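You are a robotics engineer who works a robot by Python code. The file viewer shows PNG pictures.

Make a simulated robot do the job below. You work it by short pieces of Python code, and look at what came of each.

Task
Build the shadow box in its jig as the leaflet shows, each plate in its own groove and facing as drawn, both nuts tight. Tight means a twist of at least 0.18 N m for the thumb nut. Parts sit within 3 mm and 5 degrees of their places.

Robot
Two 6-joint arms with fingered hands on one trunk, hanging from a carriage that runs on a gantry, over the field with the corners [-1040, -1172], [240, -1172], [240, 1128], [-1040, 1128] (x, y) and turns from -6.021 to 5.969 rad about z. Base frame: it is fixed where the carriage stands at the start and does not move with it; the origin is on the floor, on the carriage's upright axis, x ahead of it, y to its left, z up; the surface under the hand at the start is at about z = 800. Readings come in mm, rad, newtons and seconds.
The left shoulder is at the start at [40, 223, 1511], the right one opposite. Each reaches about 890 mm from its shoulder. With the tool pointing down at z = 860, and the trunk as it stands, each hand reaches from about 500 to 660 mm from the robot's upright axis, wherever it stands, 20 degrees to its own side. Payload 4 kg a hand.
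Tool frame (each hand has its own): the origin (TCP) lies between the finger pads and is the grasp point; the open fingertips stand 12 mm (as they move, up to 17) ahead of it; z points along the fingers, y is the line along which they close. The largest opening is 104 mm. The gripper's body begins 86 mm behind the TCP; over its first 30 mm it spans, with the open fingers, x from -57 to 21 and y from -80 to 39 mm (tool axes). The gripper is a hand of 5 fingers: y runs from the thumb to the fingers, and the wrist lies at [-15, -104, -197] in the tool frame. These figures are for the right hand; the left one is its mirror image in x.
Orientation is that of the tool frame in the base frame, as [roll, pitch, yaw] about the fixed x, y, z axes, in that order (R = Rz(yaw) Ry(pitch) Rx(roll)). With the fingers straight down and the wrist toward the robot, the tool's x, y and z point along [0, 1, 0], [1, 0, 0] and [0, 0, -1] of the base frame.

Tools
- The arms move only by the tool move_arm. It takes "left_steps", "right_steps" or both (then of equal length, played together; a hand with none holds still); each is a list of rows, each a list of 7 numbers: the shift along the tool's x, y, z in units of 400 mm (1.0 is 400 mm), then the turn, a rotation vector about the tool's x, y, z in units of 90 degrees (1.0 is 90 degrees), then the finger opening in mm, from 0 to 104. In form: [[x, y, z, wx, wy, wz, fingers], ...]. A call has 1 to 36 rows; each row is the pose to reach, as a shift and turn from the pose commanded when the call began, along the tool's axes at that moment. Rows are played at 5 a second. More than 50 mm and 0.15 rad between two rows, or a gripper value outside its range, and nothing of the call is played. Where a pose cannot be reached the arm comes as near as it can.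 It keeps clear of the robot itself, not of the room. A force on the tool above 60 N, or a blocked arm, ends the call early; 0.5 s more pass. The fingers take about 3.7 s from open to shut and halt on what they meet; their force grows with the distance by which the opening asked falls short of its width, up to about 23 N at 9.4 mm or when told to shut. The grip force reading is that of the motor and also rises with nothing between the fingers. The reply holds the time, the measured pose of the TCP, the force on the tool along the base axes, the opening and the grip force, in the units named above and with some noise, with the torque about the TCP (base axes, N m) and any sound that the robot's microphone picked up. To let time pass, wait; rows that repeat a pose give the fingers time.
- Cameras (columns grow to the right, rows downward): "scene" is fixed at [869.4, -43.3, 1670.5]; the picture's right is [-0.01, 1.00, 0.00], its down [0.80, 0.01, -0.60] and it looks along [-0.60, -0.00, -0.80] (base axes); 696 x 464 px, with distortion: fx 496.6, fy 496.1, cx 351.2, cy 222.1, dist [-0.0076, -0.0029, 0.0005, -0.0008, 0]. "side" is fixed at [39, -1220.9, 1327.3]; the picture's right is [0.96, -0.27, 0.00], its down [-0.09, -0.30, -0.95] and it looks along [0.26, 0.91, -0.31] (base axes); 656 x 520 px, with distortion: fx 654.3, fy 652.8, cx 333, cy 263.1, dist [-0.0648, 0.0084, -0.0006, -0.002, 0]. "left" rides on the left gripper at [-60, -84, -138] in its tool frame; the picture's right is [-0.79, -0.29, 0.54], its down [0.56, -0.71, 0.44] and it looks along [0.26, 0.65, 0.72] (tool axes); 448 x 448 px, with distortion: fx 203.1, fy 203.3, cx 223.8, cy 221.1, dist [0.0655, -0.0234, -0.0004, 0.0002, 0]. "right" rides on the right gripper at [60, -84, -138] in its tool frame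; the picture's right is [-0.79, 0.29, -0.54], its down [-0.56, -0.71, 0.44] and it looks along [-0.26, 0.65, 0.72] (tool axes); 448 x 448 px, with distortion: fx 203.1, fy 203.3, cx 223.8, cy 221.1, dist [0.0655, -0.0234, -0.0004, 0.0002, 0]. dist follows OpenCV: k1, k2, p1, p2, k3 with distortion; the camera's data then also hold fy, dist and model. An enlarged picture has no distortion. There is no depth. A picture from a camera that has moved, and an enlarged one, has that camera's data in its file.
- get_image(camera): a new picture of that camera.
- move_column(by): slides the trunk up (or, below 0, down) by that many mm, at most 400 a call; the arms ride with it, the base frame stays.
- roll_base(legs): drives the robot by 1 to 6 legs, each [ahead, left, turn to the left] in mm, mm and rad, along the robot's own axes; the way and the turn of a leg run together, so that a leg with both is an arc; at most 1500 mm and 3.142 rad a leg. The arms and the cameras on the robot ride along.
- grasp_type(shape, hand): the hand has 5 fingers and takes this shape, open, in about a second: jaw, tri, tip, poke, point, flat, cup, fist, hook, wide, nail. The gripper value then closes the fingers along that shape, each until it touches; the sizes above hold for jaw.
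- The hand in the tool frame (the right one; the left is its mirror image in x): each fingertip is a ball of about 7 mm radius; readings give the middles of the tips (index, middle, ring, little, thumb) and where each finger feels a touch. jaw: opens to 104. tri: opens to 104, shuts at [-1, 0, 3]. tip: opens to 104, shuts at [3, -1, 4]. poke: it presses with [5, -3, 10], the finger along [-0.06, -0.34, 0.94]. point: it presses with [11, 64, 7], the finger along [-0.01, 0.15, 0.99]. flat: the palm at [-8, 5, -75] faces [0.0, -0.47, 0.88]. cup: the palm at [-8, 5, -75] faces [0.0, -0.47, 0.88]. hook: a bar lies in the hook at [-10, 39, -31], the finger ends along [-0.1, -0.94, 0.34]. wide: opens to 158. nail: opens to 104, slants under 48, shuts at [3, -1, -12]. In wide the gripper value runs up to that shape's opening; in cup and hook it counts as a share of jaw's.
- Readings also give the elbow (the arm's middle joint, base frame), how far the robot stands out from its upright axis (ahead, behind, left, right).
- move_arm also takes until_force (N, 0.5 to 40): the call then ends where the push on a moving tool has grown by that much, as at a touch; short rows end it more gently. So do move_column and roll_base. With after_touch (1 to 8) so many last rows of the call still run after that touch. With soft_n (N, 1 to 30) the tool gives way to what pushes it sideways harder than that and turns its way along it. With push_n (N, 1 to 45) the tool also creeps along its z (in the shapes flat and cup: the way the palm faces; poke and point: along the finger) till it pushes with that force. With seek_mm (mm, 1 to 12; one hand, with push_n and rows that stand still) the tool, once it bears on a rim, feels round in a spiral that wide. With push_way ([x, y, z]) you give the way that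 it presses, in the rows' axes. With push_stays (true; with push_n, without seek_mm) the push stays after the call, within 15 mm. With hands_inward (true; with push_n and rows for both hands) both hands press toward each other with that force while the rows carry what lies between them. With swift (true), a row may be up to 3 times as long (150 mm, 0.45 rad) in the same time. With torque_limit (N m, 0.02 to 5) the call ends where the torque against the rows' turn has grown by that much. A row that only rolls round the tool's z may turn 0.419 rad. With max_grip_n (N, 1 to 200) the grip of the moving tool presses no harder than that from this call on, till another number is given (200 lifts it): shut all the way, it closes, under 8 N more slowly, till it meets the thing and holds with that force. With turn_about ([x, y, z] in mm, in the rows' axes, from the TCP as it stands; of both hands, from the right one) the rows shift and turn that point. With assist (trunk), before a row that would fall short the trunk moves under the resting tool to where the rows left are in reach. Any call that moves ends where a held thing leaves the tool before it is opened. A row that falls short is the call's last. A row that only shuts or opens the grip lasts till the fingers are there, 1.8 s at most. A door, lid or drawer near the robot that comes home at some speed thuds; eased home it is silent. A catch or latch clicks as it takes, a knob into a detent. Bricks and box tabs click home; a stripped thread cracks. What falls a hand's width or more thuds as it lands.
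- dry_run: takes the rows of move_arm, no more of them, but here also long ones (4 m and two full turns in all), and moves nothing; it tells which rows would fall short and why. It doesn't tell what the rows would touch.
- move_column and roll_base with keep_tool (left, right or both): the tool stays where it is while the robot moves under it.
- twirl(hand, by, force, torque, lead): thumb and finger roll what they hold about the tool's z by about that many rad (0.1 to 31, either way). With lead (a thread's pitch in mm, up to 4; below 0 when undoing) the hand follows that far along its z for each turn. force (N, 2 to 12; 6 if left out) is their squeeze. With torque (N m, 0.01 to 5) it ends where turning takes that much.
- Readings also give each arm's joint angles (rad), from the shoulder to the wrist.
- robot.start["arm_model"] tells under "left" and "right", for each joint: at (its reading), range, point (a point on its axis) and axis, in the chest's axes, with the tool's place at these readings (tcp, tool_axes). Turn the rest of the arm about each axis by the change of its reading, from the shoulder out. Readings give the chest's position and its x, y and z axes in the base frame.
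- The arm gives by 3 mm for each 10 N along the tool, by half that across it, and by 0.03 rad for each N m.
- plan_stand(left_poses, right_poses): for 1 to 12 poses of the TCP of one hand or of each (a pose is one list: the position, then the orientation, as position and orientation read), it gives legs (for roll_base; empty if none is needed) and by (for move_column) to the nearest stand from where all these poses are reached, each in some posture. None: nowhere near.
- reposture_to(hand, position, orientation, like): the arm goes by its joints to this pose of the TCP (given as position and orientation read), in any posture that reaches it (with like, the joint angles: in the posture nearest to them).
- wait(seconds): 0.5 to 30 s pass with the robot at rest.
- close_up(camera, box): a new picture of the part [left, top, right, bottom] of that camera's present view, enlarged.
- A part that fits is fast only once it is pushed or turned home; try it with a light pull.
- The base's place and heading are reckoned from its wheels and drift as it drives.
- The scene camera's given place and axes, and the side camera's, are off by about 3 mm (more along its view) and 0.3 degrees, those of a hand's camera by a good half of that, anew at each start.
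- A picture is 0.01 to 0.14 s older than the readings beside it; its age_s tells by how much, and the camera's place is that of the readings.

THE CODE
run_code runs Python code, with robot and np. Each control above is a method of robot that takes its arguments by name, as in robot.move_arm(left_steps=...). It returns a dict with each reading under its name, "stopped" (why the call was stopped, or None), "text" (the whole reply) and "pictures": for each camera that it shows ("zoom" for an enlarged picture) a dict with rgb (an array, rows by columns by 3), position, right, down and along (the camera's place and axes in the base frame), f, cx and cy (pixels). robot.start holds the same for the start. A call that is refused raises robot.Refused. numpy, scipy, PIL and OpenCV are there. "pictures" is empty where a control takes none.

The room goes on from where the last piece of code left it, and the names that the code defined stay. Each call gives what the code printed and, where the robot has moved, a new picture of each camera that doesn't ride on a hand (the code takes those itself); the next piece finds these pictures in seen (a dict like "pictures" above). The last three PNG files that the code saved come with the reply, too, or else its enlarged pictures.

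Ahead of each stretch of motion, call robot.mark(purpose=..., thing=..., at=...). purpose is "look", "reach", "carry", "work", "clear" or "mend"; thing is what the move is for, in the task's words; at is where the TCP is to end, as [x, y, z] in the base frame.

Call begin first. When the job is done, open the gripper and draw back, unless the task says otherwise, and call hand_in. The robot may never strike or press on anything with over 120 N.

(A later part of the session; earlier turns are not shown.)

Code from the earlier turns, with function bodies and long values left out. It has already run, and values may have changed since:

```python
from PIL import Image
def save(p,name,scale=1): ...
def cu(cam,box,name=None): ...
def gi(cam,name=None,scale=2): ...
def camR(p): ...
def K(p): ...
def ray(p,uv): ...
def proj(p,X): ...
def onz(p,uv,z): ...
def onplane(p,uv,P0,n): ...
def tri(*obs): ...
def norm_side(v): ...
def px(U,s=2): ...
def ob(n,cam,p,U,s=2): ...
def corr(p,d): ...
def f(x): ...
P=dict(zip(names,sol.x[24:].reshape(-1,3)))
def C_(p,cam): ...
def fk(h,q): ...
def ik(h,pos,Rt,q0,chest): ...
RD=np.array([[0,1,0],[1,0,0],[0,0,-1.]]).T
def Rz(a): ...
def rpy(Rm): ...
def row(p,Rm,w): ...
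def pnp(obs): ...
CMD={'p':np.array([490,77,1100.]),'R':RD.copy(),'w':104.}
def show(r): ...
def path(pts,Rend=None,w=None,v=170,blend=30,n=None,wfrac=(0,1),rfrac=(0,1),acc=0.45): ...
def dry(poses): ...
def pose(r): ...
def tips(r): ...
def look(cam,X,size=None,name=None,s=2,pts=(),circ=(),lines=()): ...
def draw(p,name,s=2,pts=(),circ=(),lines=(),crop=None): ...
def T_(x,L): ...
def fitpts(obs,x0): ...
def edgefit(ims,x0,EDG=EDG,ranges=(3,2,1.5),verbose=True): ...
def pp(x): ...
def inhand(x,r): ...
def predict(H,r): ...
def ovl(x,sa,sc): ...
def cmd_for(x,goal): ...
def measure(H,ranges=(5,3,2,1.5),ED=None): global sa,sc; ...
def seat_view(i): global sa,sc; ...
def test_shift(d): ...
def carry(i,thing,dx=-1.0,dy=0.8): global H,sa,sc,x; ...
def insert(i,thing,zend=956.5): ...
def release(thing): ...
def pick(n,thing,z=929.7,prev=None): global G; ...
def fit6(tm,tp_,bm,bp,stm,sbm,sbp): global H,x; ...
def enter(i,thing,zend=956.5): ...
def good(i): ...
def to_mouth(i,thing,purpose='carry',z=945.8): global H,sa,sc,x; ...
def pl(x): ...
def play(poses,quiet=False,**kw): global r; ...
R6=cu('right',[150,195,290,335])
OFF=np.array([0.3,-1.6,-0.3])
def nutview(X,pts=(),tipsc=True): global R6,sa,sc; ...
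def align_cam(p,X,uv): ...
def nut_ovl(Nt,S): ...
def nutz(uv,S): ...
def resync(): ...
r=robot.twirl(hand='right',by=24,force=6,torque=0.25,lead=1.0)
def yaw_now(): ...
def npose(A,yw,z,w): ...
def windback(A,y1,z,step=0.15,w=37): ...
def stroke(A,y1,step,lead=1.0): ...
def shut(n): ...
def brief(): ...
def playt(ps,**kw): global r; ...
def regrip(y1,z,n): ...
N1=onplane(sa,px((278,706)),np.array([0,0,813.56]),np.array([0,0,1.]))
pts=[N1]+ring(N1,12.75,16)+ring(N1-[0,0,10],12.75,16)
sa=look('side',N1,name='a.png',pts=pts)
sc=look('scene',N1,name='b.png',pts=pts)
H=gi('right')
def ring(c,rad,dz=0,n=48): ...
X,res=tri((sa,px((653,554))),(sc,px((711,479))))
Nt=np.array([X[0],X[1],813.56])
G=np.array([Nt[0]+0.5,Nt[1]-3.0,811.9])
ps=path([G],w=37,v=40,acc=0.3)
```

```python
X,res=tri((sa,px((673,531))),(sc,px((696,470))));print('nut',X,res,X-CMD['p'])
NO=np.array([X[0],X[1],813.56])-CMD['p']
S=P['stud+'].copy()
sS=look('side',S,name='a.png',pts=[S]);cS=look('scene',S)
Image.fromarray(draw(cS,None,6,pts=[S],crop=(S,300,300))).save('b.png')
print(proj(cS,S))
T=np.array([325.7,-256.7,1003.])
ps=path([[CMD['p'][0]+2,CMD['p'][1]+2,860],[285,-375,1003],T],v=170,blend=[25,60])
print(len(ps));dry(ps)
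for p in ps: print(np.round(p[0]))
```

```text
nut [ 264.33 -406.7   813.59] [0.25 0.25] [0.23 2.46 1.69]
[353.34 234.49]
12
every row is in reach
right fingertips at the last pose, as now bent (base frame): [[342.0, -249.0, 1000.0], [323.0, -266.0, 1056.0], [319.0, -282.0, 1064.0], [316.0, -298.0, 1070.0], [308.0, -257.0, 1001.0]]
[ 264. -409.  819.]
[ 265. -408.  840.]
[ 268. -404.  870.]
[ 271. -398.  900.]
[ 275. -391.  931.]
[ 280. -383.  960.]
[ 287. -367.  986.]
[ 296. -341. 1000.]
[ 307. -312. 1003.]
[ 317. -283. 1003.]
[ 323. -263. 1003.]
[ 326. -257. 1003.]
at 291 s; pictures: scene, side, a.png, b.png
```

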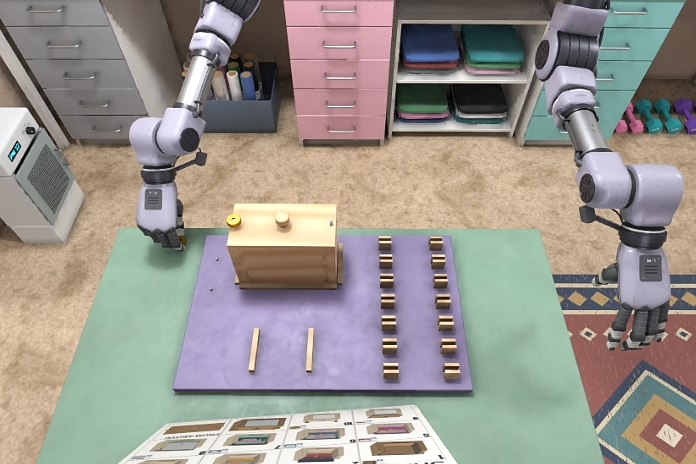

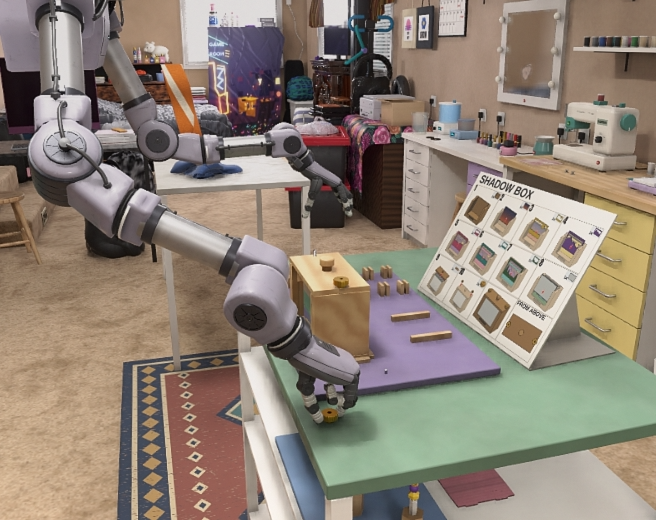

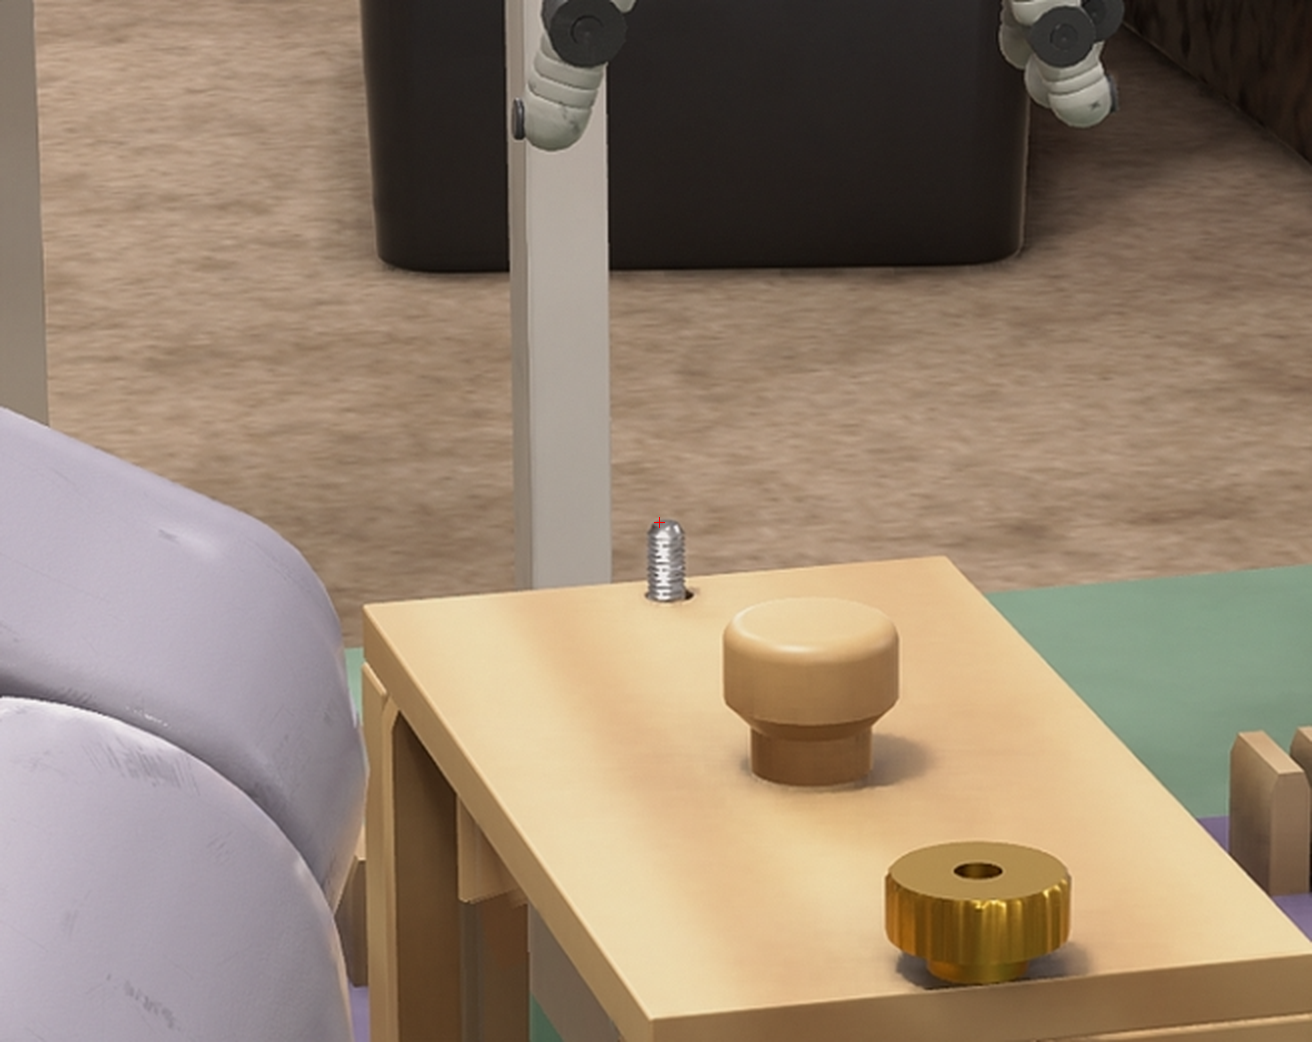

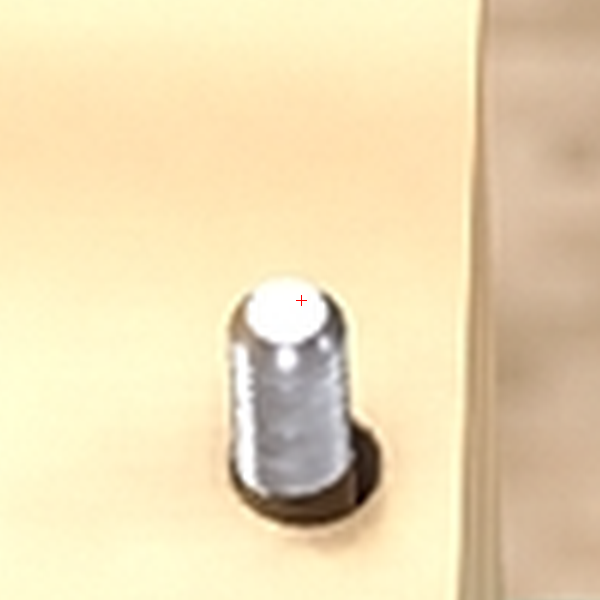

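```python
S2,res=tri((sS,px((666,523))),(cS,proj(cS,S)+np.array([-15,10])/6));print(S2,res)
S=np.array([S2[0],S2[1],964.46])
NA,res=tri((sS,px((978,871))),(sc,px((1325,227))));print('nutA top',NA,res)
T=np.array([S[0]-NO[0],S[1]-NO[1]-174,1003.])
robot.mark(purpose='carry',thing='second thumb nut',at=[float(S[0]-NO[0]),float(S[1]-NO[1]),968.7])
ps=path([[CMD['p'][0]+2,CMD['p'][1]+2,860],[285,-375,1003],T],v=160,blend=[25,60])
play(ps,quiet=True);brief();print(r.get('right_touch'))
if not r['stopped'] and r['right_width']>15:
    r0=r
    r=robot.roll_base(legs=[[0,174,0]]);print(r['text'])
    CMD['p']=CMD['p']+[0,174,0]
    nutview(S+[0,0,20],pts=[S,CMD['p']+NO])
```

```text
[326.3  -81.7  964.55] [0.08 0.08]
nutA top [ 326.22 -255.64  966.24] [0.13 0.13]
t 293.5 Mz 0.008 F [-0.6, -0.4, -1.3] grip 8.1 w 20.3 yaw 0.0 read-cmd [-0.47 -1.15  0.7 ] []
[[6.3, 11.6, 5.0], None, None, None, [0.7, -12.7, 3.1]]
clock: 295.4
left_position: [478.5, 564.2, 910.8]
left_orientation: [3.141, 0.0, 1.572]
left_force: [0.1, -0.4, 0.1]
left_moment: [-0.04, -0.03, 0.01]
left_width: 103.6
left_grip_force: 0.0
left_shape: jaw
left_fingertips: [[-11.2, 58.2, 3.6], [10.8, 59.2, 4.0], [31.2, 58.7, 0.5], [54.2, 54.3, -17.8], [-0.1, -58.6, 2.8]]
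left_joint angles: [0.295, -0.122, 0.0, 1.321, -0.14, -0.972, 0.038]
left_elbow: [63.4, 527.8, 1123.0]
right_position: [325.9, -82.9, 1003.2]
right_orientation: [3.141, -0.002, 1.571]
right_force: [0.2, -0.2, -0.6]
right_moment: [0.0, 0.01, -0.01]
right_width: 20.3
right_grip_force: 7.5
right_shape: tip
right_fingertips: [[6.4, 15.6, 3.6], [-9.6, -1.4, -59.3], [-27.5, -4.4, -66.5], [-42.9, -6.6, -70.9], [0.3, -18.0, 3.5]]
right_touch: [[5.8, 11.9, 3.9], -, -, -, [2.6, -12.4, 2.2]]
right_joint angles: [-0.25, 0.747, 0.0, 2.002, 0.518, -1.026, 0.34]
right_elbow: [-97.3, -110.6, 1188.8]
trunk travel left (down, up): [-614.0, 186.0]
robot x, y, heading: [-104.2, 348.7, -0.003]
stands out: [660.0, 94.0, 285.0, 534.0]
chest position: [-104.9, 348.2, 1441.8]
chest axes: [[1.0, 0.0008, 0.0], [-0.0008, 1.0, -0.0002], [0.0, 0.0002, 1.0]]
at 295 s; pictures: scene, side, a.png, b.png, c.png
```

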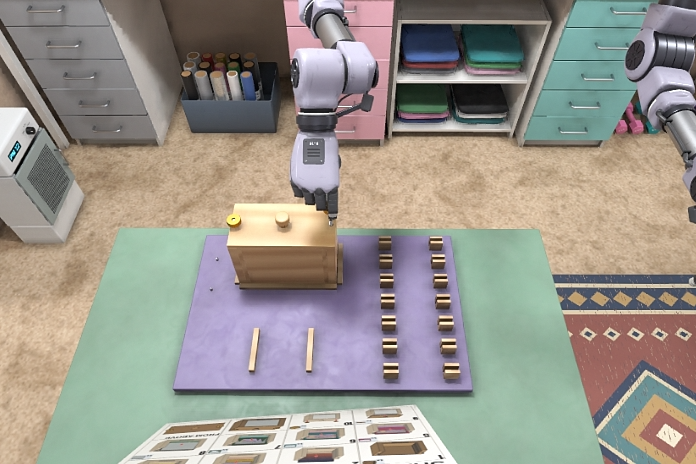

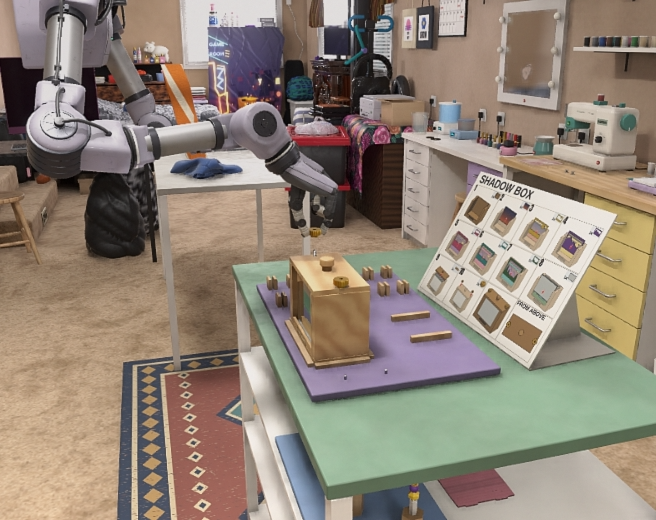

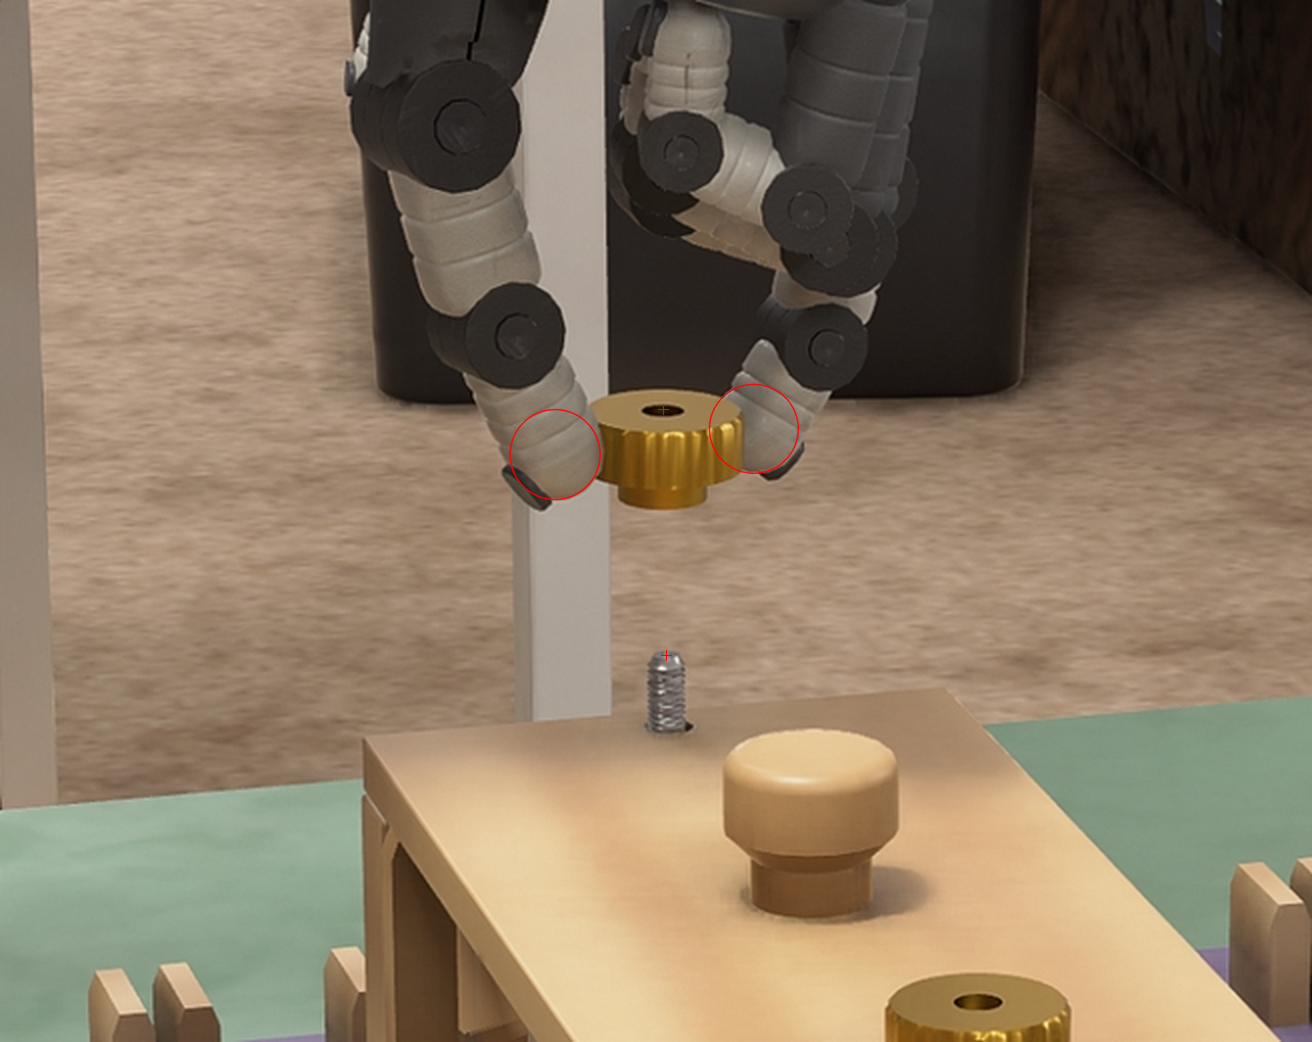

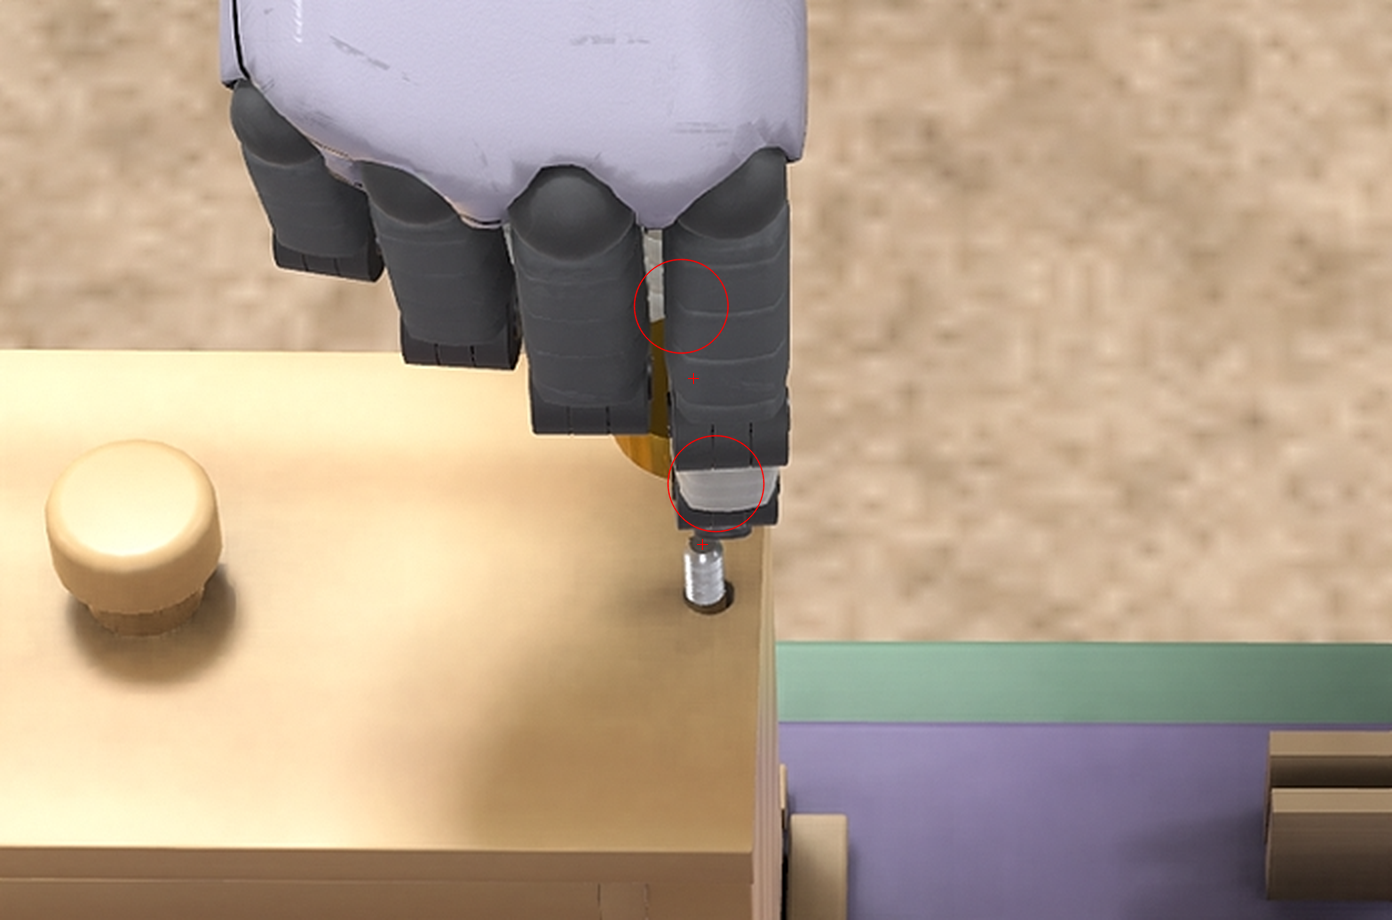

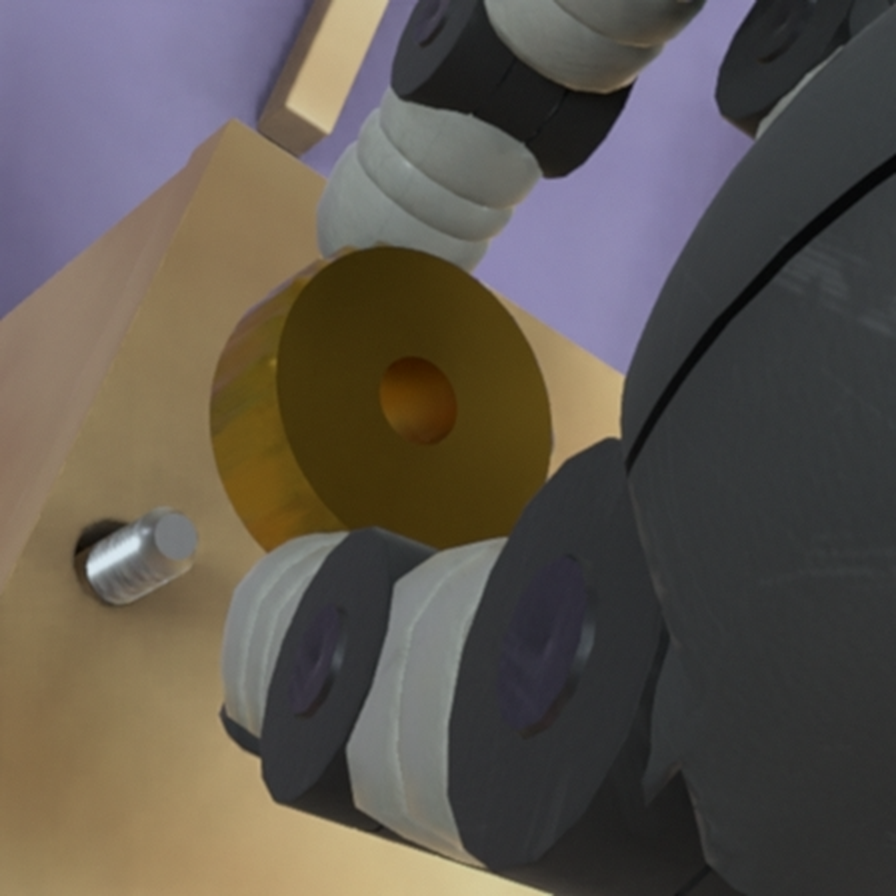

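```python
Z=np.array([0,0,1.])
def tool_ray(uv):   # ray in the tool frame of the hand camera's zoom
    return pose(r)[1].T@ray(R6,px(uv))
CAMT=np.array([60,-84,-138.])
print(pose(r)[1].T@(np.array(R6['position'])-pose(r)[0]))
def tool_pt(uv,zt):
    v=tool_ray(uv);return CAMT+v*(zt-CAMT[2])/v[2]
nz=nutz((662,411),S);print('nut top by side',nz)
for dz in (-1,0,1):
    nt=tool_pt((418,401),-1.7+dz);st=tool_pt((175,536),-1.7+dz+nz[2]-964.46)
    print(nt,st,st-nt)
print(R6['f'],R6['cx'],R6['cy'],R6['right'],R6['down'],R6['along'])
```

```text
[  58.4   -82.8  -140.53]
nut top by side [ 326.14  -81.66 1004.29]
[ 3.4  -1.24 -2.7 ] [ 3.46 -0.85 37.13] [ 0.06  0.39 39.83]
[ 2.98 -0.63 -1.7 ] [ 3.14 -0.37 38.13] [ 0.16  0.25 39.83]
[ 2.57 -0.02 -0.7 ] [ 2.82  0.1  39.13] [ 0.25  0.12 39.83]
1140.2 245.0 -20.1 [ 0.29 -0.79  0.54] [-0.71 -0.56 -0.44] [ 0.65 -0.26 -0.72]
at 295 s; pictures: none, as the robot has not moved
```

```python
p0=CMD['p']+[0.2,0.1,0]
zs=[1001,997,992,987,982.5,979,977,975.4,973.8,972.2,970.8,969.7,968.9,968.2,967.6,967.1]
robot.mark(purpose='carry',thing='second thumb nut',at=[float(p0[0]),float(p0[1]),968.7])
play([(np.array([p0[0],p0[1],z]),RD,0) for z in zs],quiet=True,until_force=2.5);brief()
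print(CMD['p'],r['right_position'],r['right_orientation'],r.get('right_touch'))
nutview(S+[0,0,5],pts=[S+[0,0,5.95]],tipsc=False)
```

```text
clock: 299.1
right_position: [326.1, -84.2, 969.3]
right_orientation: [3.141, -0.002, 1.571]
right_force: [-0.1, -1.0, 1.1]
right_moment: [0.01, -0.03, 0.0]
right_width: 20.3
right_grip_force: 7.3
right_fingertips: [[6.4, 15.6, 3.6], [-9.6, -1.4, -59.3], [-27.5, -4.4, -66.5], [-42.9, -6.6, -70.9], [-1.9, -18.2, 3.1]]
right_touch: [[5.8, 10.7, 3.7], -, -, -, [1.5, -13.1, 3.0]]
right_joint angles: [-0.23, 0.653, 0.0, 1.913, 0.485, -0.986, 0.25]
right joints allow a turn about the tool's z of: [2.094, -1.92]
chest position: [-104.7, 348.6, 1441.5]
stopped in row 16 (right hand): the force on the tool changed by as much as was asked; the commanded pose now lies on the row's line, as far along as the tool got
stopped: stopped in row 16 (right hand): the force on the tool changed by as much as was asked; the commanded pose now lies on the row's line, as far along as the tool got
t 299.1 Mz -0.001 F [-0.1, -1.0, 1.1] grip 7.3 w 20.3 yaw 0.0 read-cmd [ 0.13 -1.75  0.  ] ["stopped in row 16 (right hand): the force on the tool changed by as much as was asked; the commanded pose now lies on the row's line, as far along as the tool got"]
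[326.27 -84.05 969.  ] [326.1, -84.2, 969.3] [3.141, -0.002, 1.571] [[5.8, 10.7, 3.7], None, None, None, [1.5, -13.1, 3.0]]
at 299 s; pictures: scene, side, a.png, b.png, c.png
```

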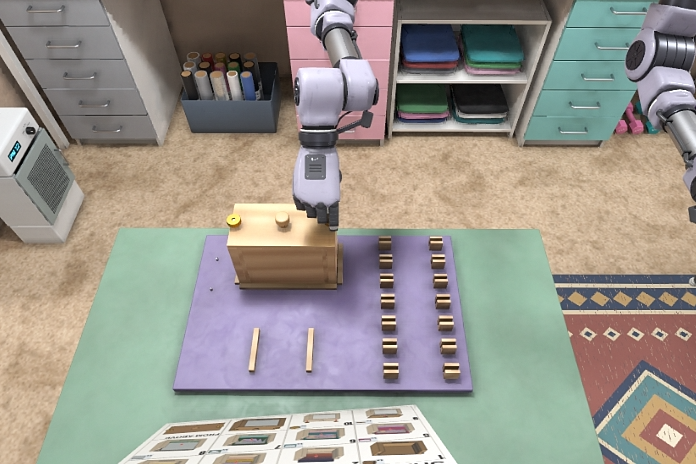

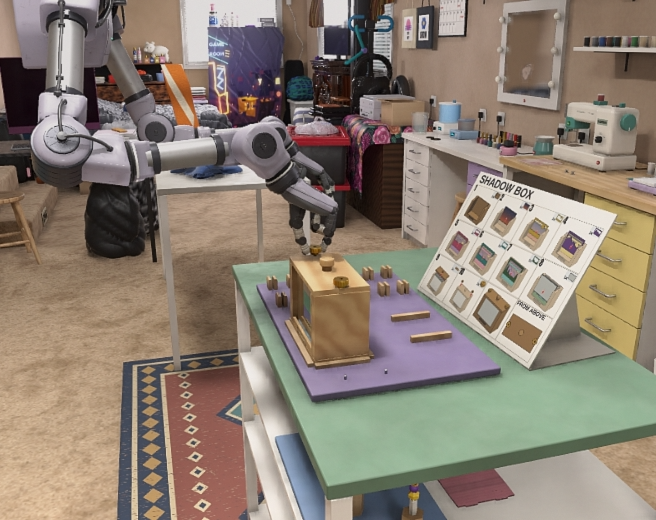

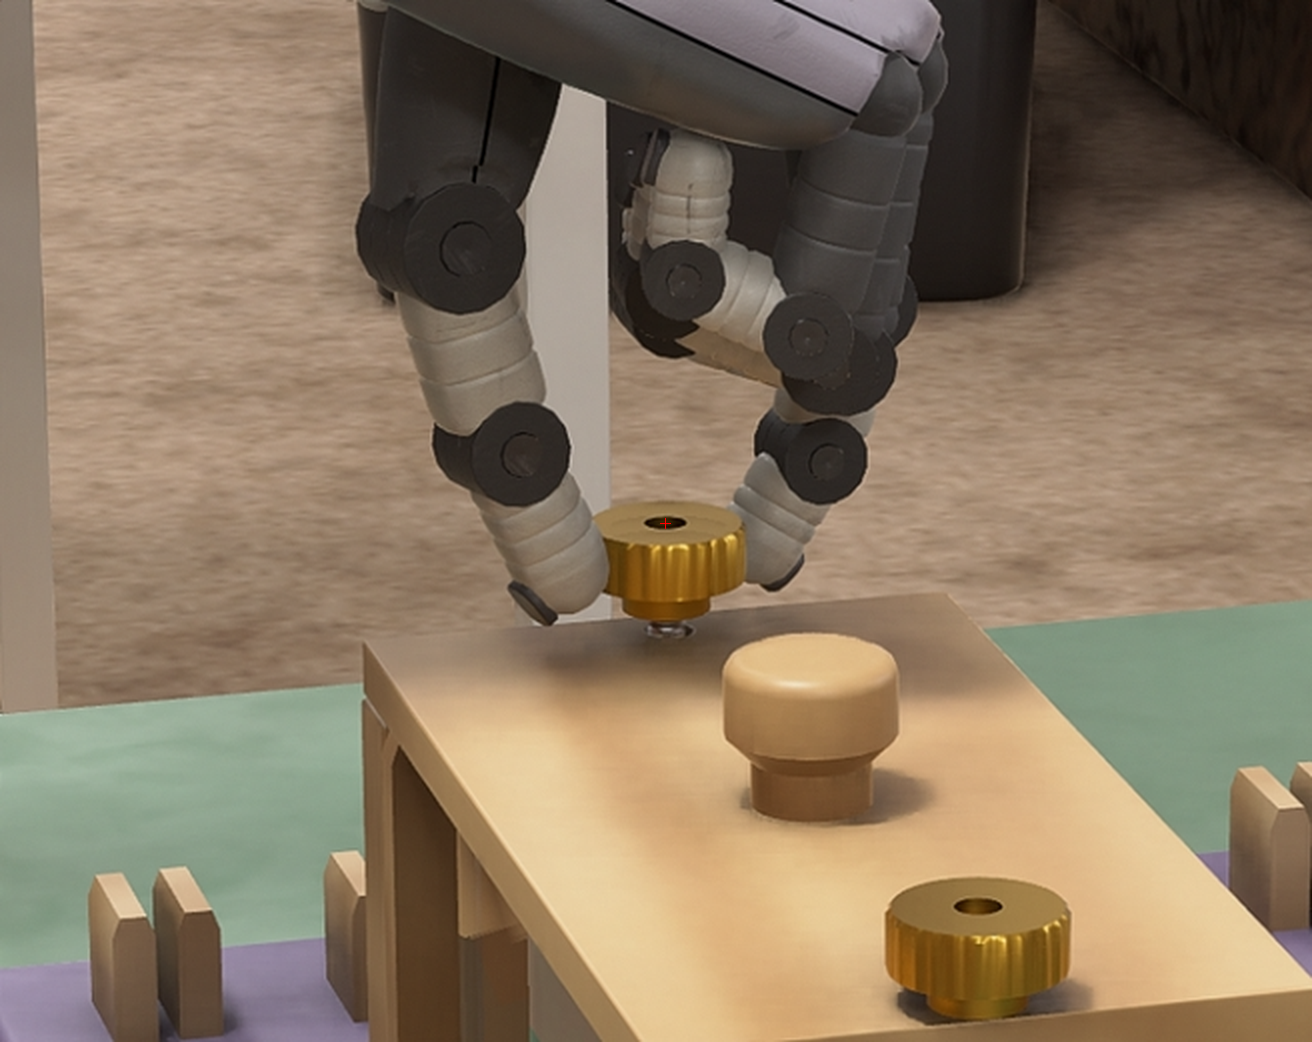

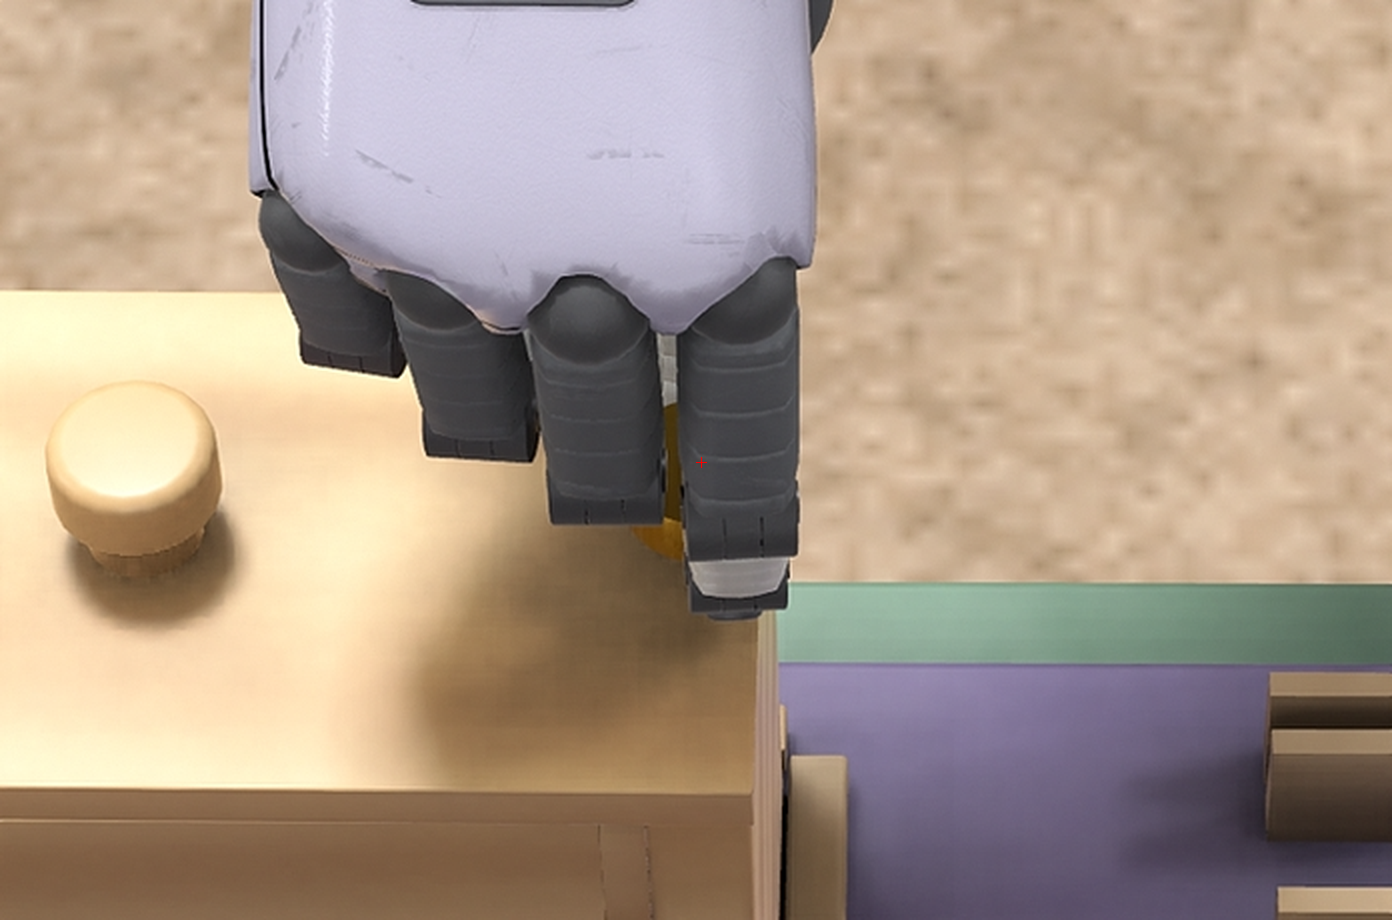

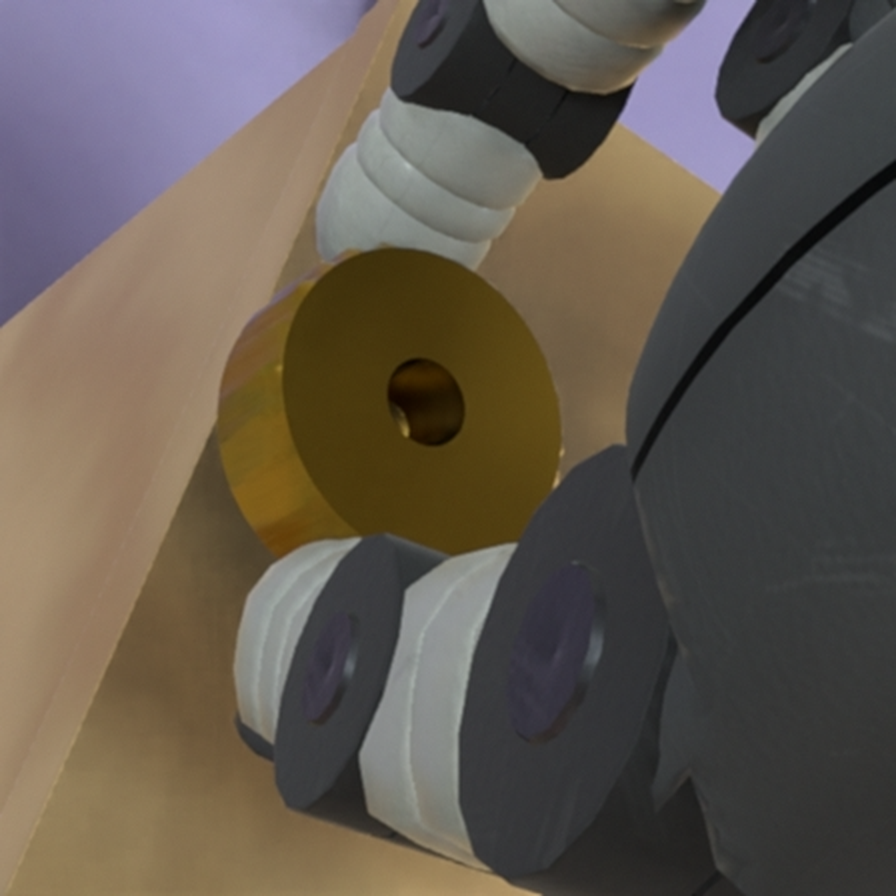

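```python
A=np.array([325.7,-81.3,970.4]);CMD['p'][2]=968.8
dry(windback(A,1.8,968.8));dry(stroke(A,-1.95,0.14))
t=robot.dry_run(right_steps=[row(*p) for p in stroke(A,-1.8,0.12)])['text']
if t.startswith('every'):
    robot.mark(purpose='work',thing='thumb nut on the far stud',at=[float(v) for v in npose(A,-1.8,968.5,0)[0]])
    playt(stroke(A,-1.8,0.12),torque_limit=0.15,max_grip_n=12)
    print(r['right_joint angles'],r.get('right_touch'))
    nutview(S+[0,0,5],pts=[S+[0,0,5.95]],tipsc=False)
```

```text
every row is in reach
right fingertips at the last pose, as now bent (base frame): [[318.0, -65.0, 965.0], [338.0, -79.0, 1028.0], [356.0, -78.0, 1035.0], [372.0, -76.0, 1040.0], [333.0, -97.0, 966.0]]
every row is in reach
right fingertips at the last pose, as now bent (base frame): [[323.0, -98.0, 965.0], [314.0, -75.0, 1028.0], [299.0, -66.0, 1035.0], [285.0, -58.0, 1040.0], [328.0, -63.0, 966.0]]
t 303.0 Mz 0.043 F [1.5, -0.8, -0.4] grip 11.9 w 20.4 yaw -1.8 read-cmd [-0.08 -0.73  0.29] []
[0.185, 0.136, 0.0, 1.538, -0.515, -1.829, 1.66] [[5.9, 12.1, 4.3], None, None, None, [0.2, -13.1, 2.1]]
at 303 s; pictures: scene, side, a.png, b.png, c.png
```

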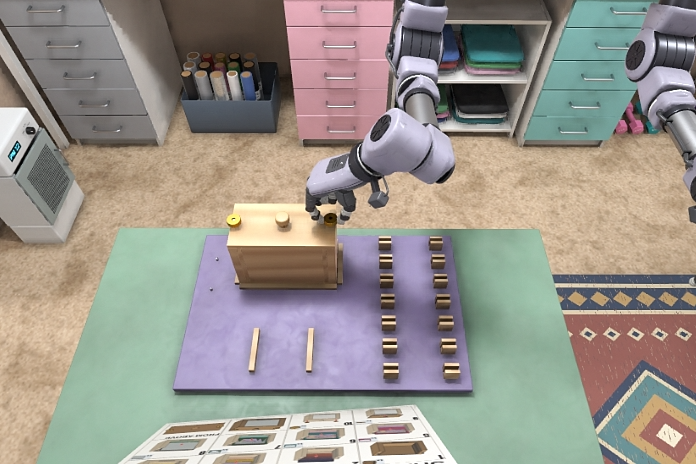

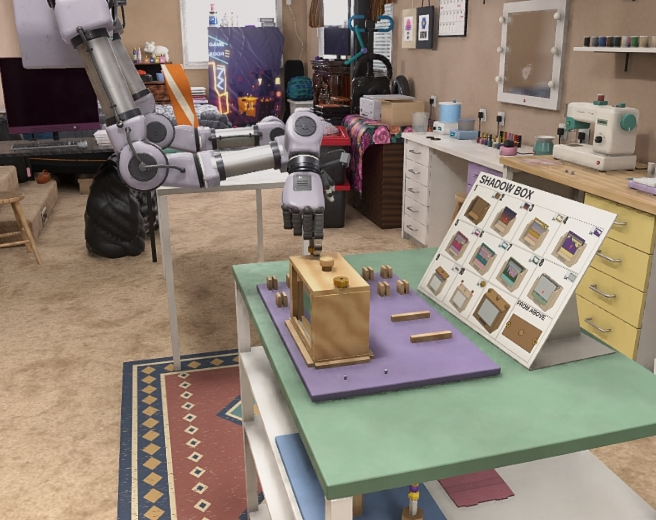

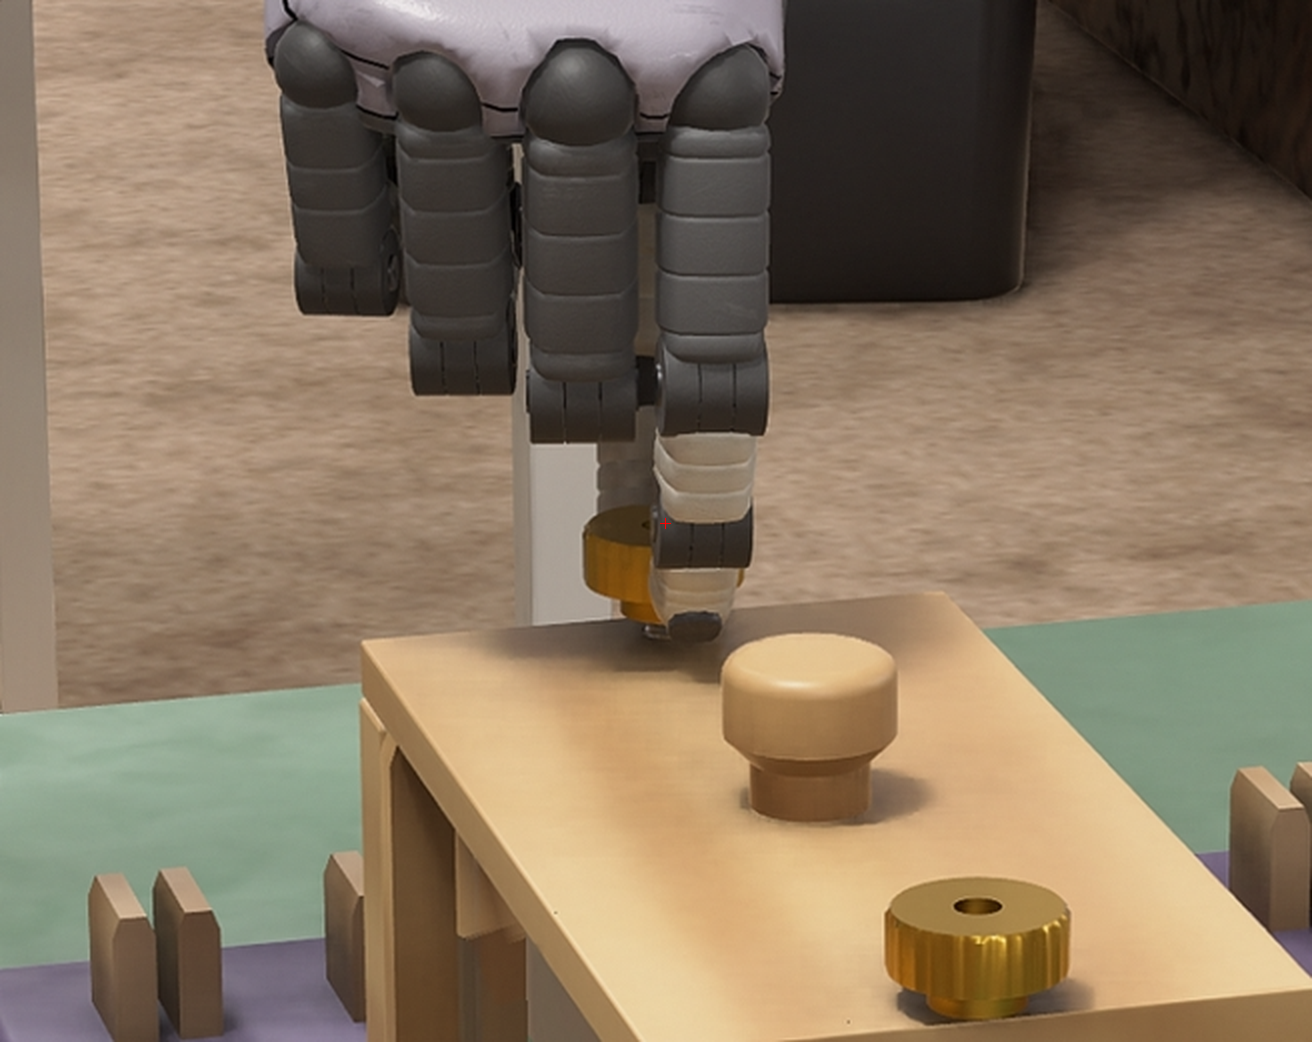

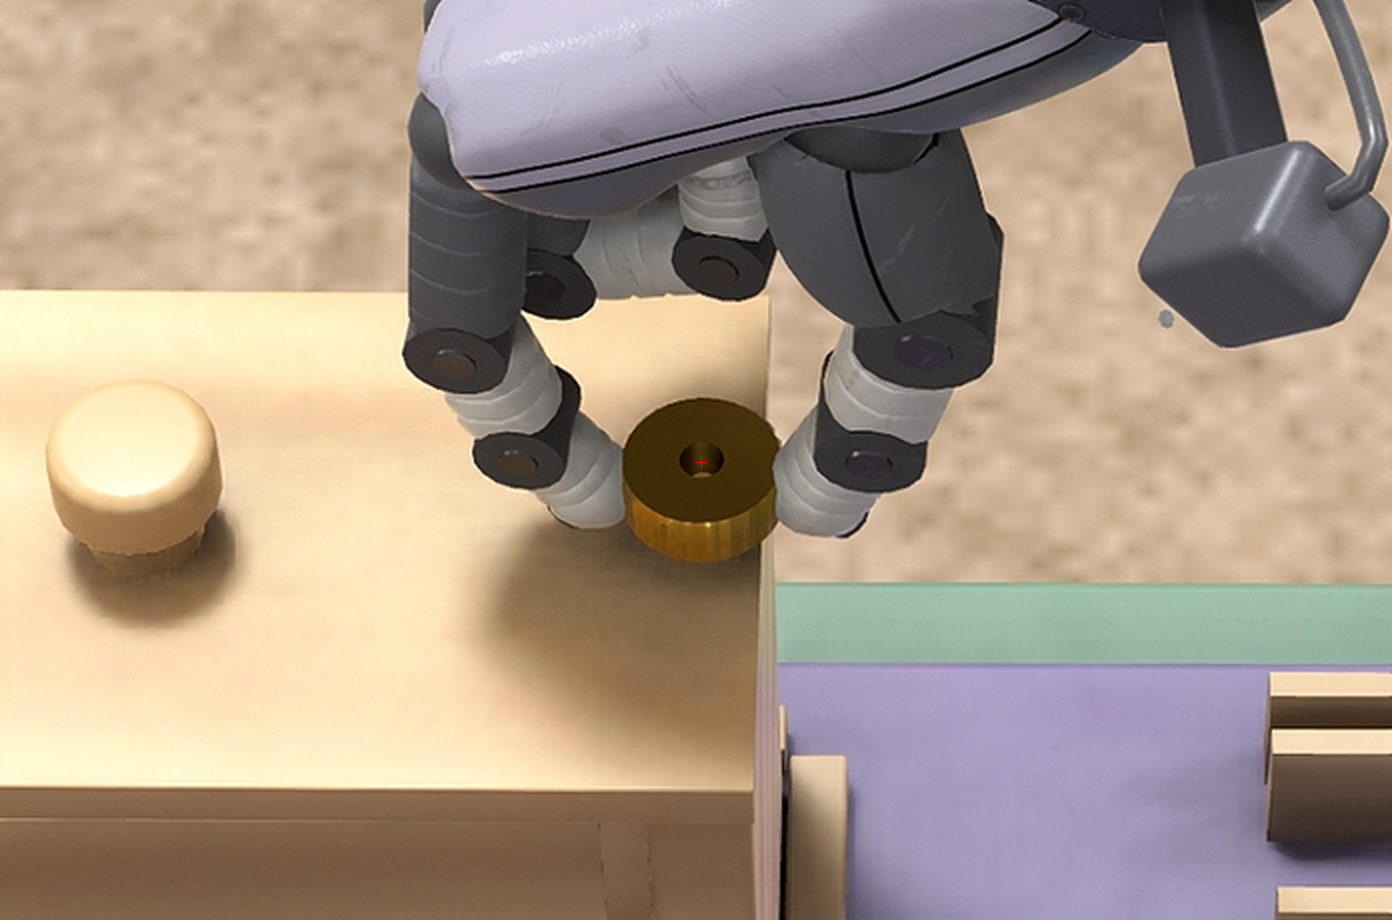

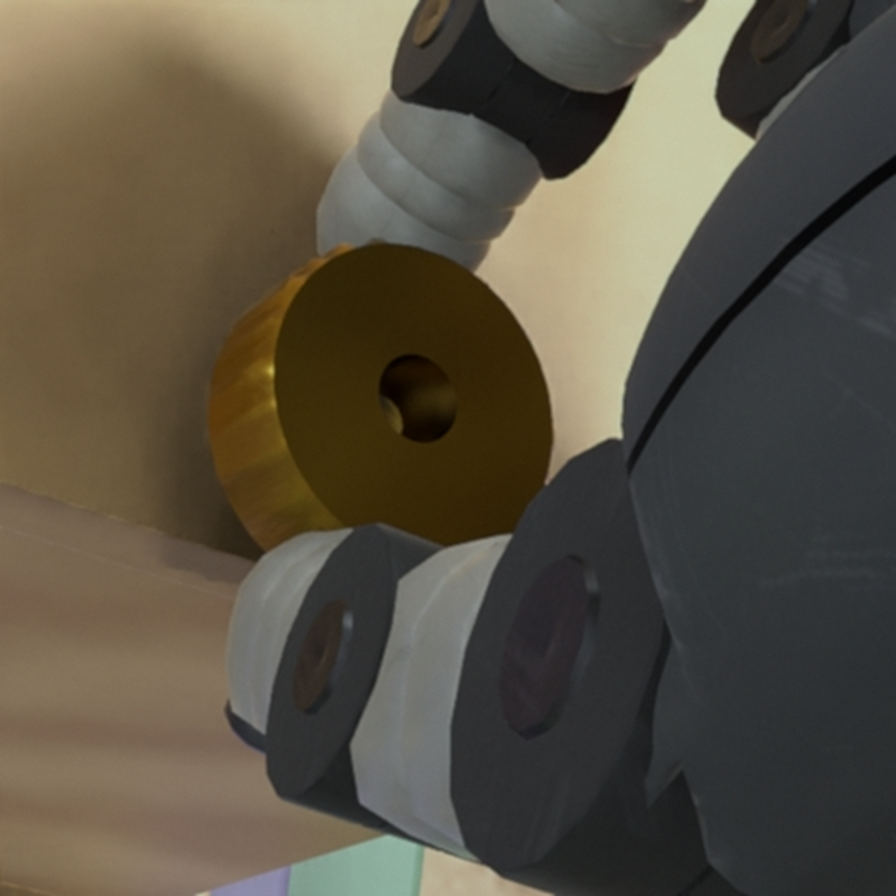

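```python
A=np.array([326.05,-81.4,970.1]);zt=970.1
robot.mark(purpose='work',thing='thumb nut on the far stud',at=[float(v) for v in npose(A,-1.8,967.4,0)[0]])
for k in range(3):
    regrip(1.7,zt-1.1,13)
    if r['stopped'] or r['right_width']<15: break
    playt(stroke(A,-1.8,0.14),torque_limit=0.15)
    if r['stopped']: break
    zt-=3.5/2/np.pi
print(zt)
nutview(S+[0,0,5],pts=[[S[0],S[1],zt]],tipsc=False)
```

```text
t 311.1 Mz -0.039 F [0.5, 0.5, -0.6] grip 6.1 w 21.3 yaw 1.7 read-cmd [ 0.39 -1.09 -0.9 ] []
t 316.8 Mz 0.008 F [-4.1, 0.3, 1.0] grip 13.0 w 21.1 yaw -1.8 read-cmd [-0.33 -0.33 -0.54] []
t 324.9 Mz -0.061 F [-0.8, -0.7, 0.3] grip 13.5 w 23.1 yaw 1.7 read-cmd [-0.11 -0.79  0.16] []
t 330.6 Mz 0.005 F [-1.6, 1.5, 1.4] grip 13.0 w 22.3 yaw -1.8 read-cmd [-0.73  0.27  1.01] []
t 338.7 Mz 0.004 F [-1.3, 0.8, 1.5] grip 13.1 w 20.0 yaw 1.7 read-cmd [-0.11 -0.99 -0.69] []
t 344.6 Mz 0.037 F [-1.4, 0.8, 0.0] grip 5.7 w 20.1 yaw -1.8 read-cmd [-0.43 -0.83  0.47] []
968.4288730975351
at 345 s; pictures: scene, side, a.png, b.png, c.png
```

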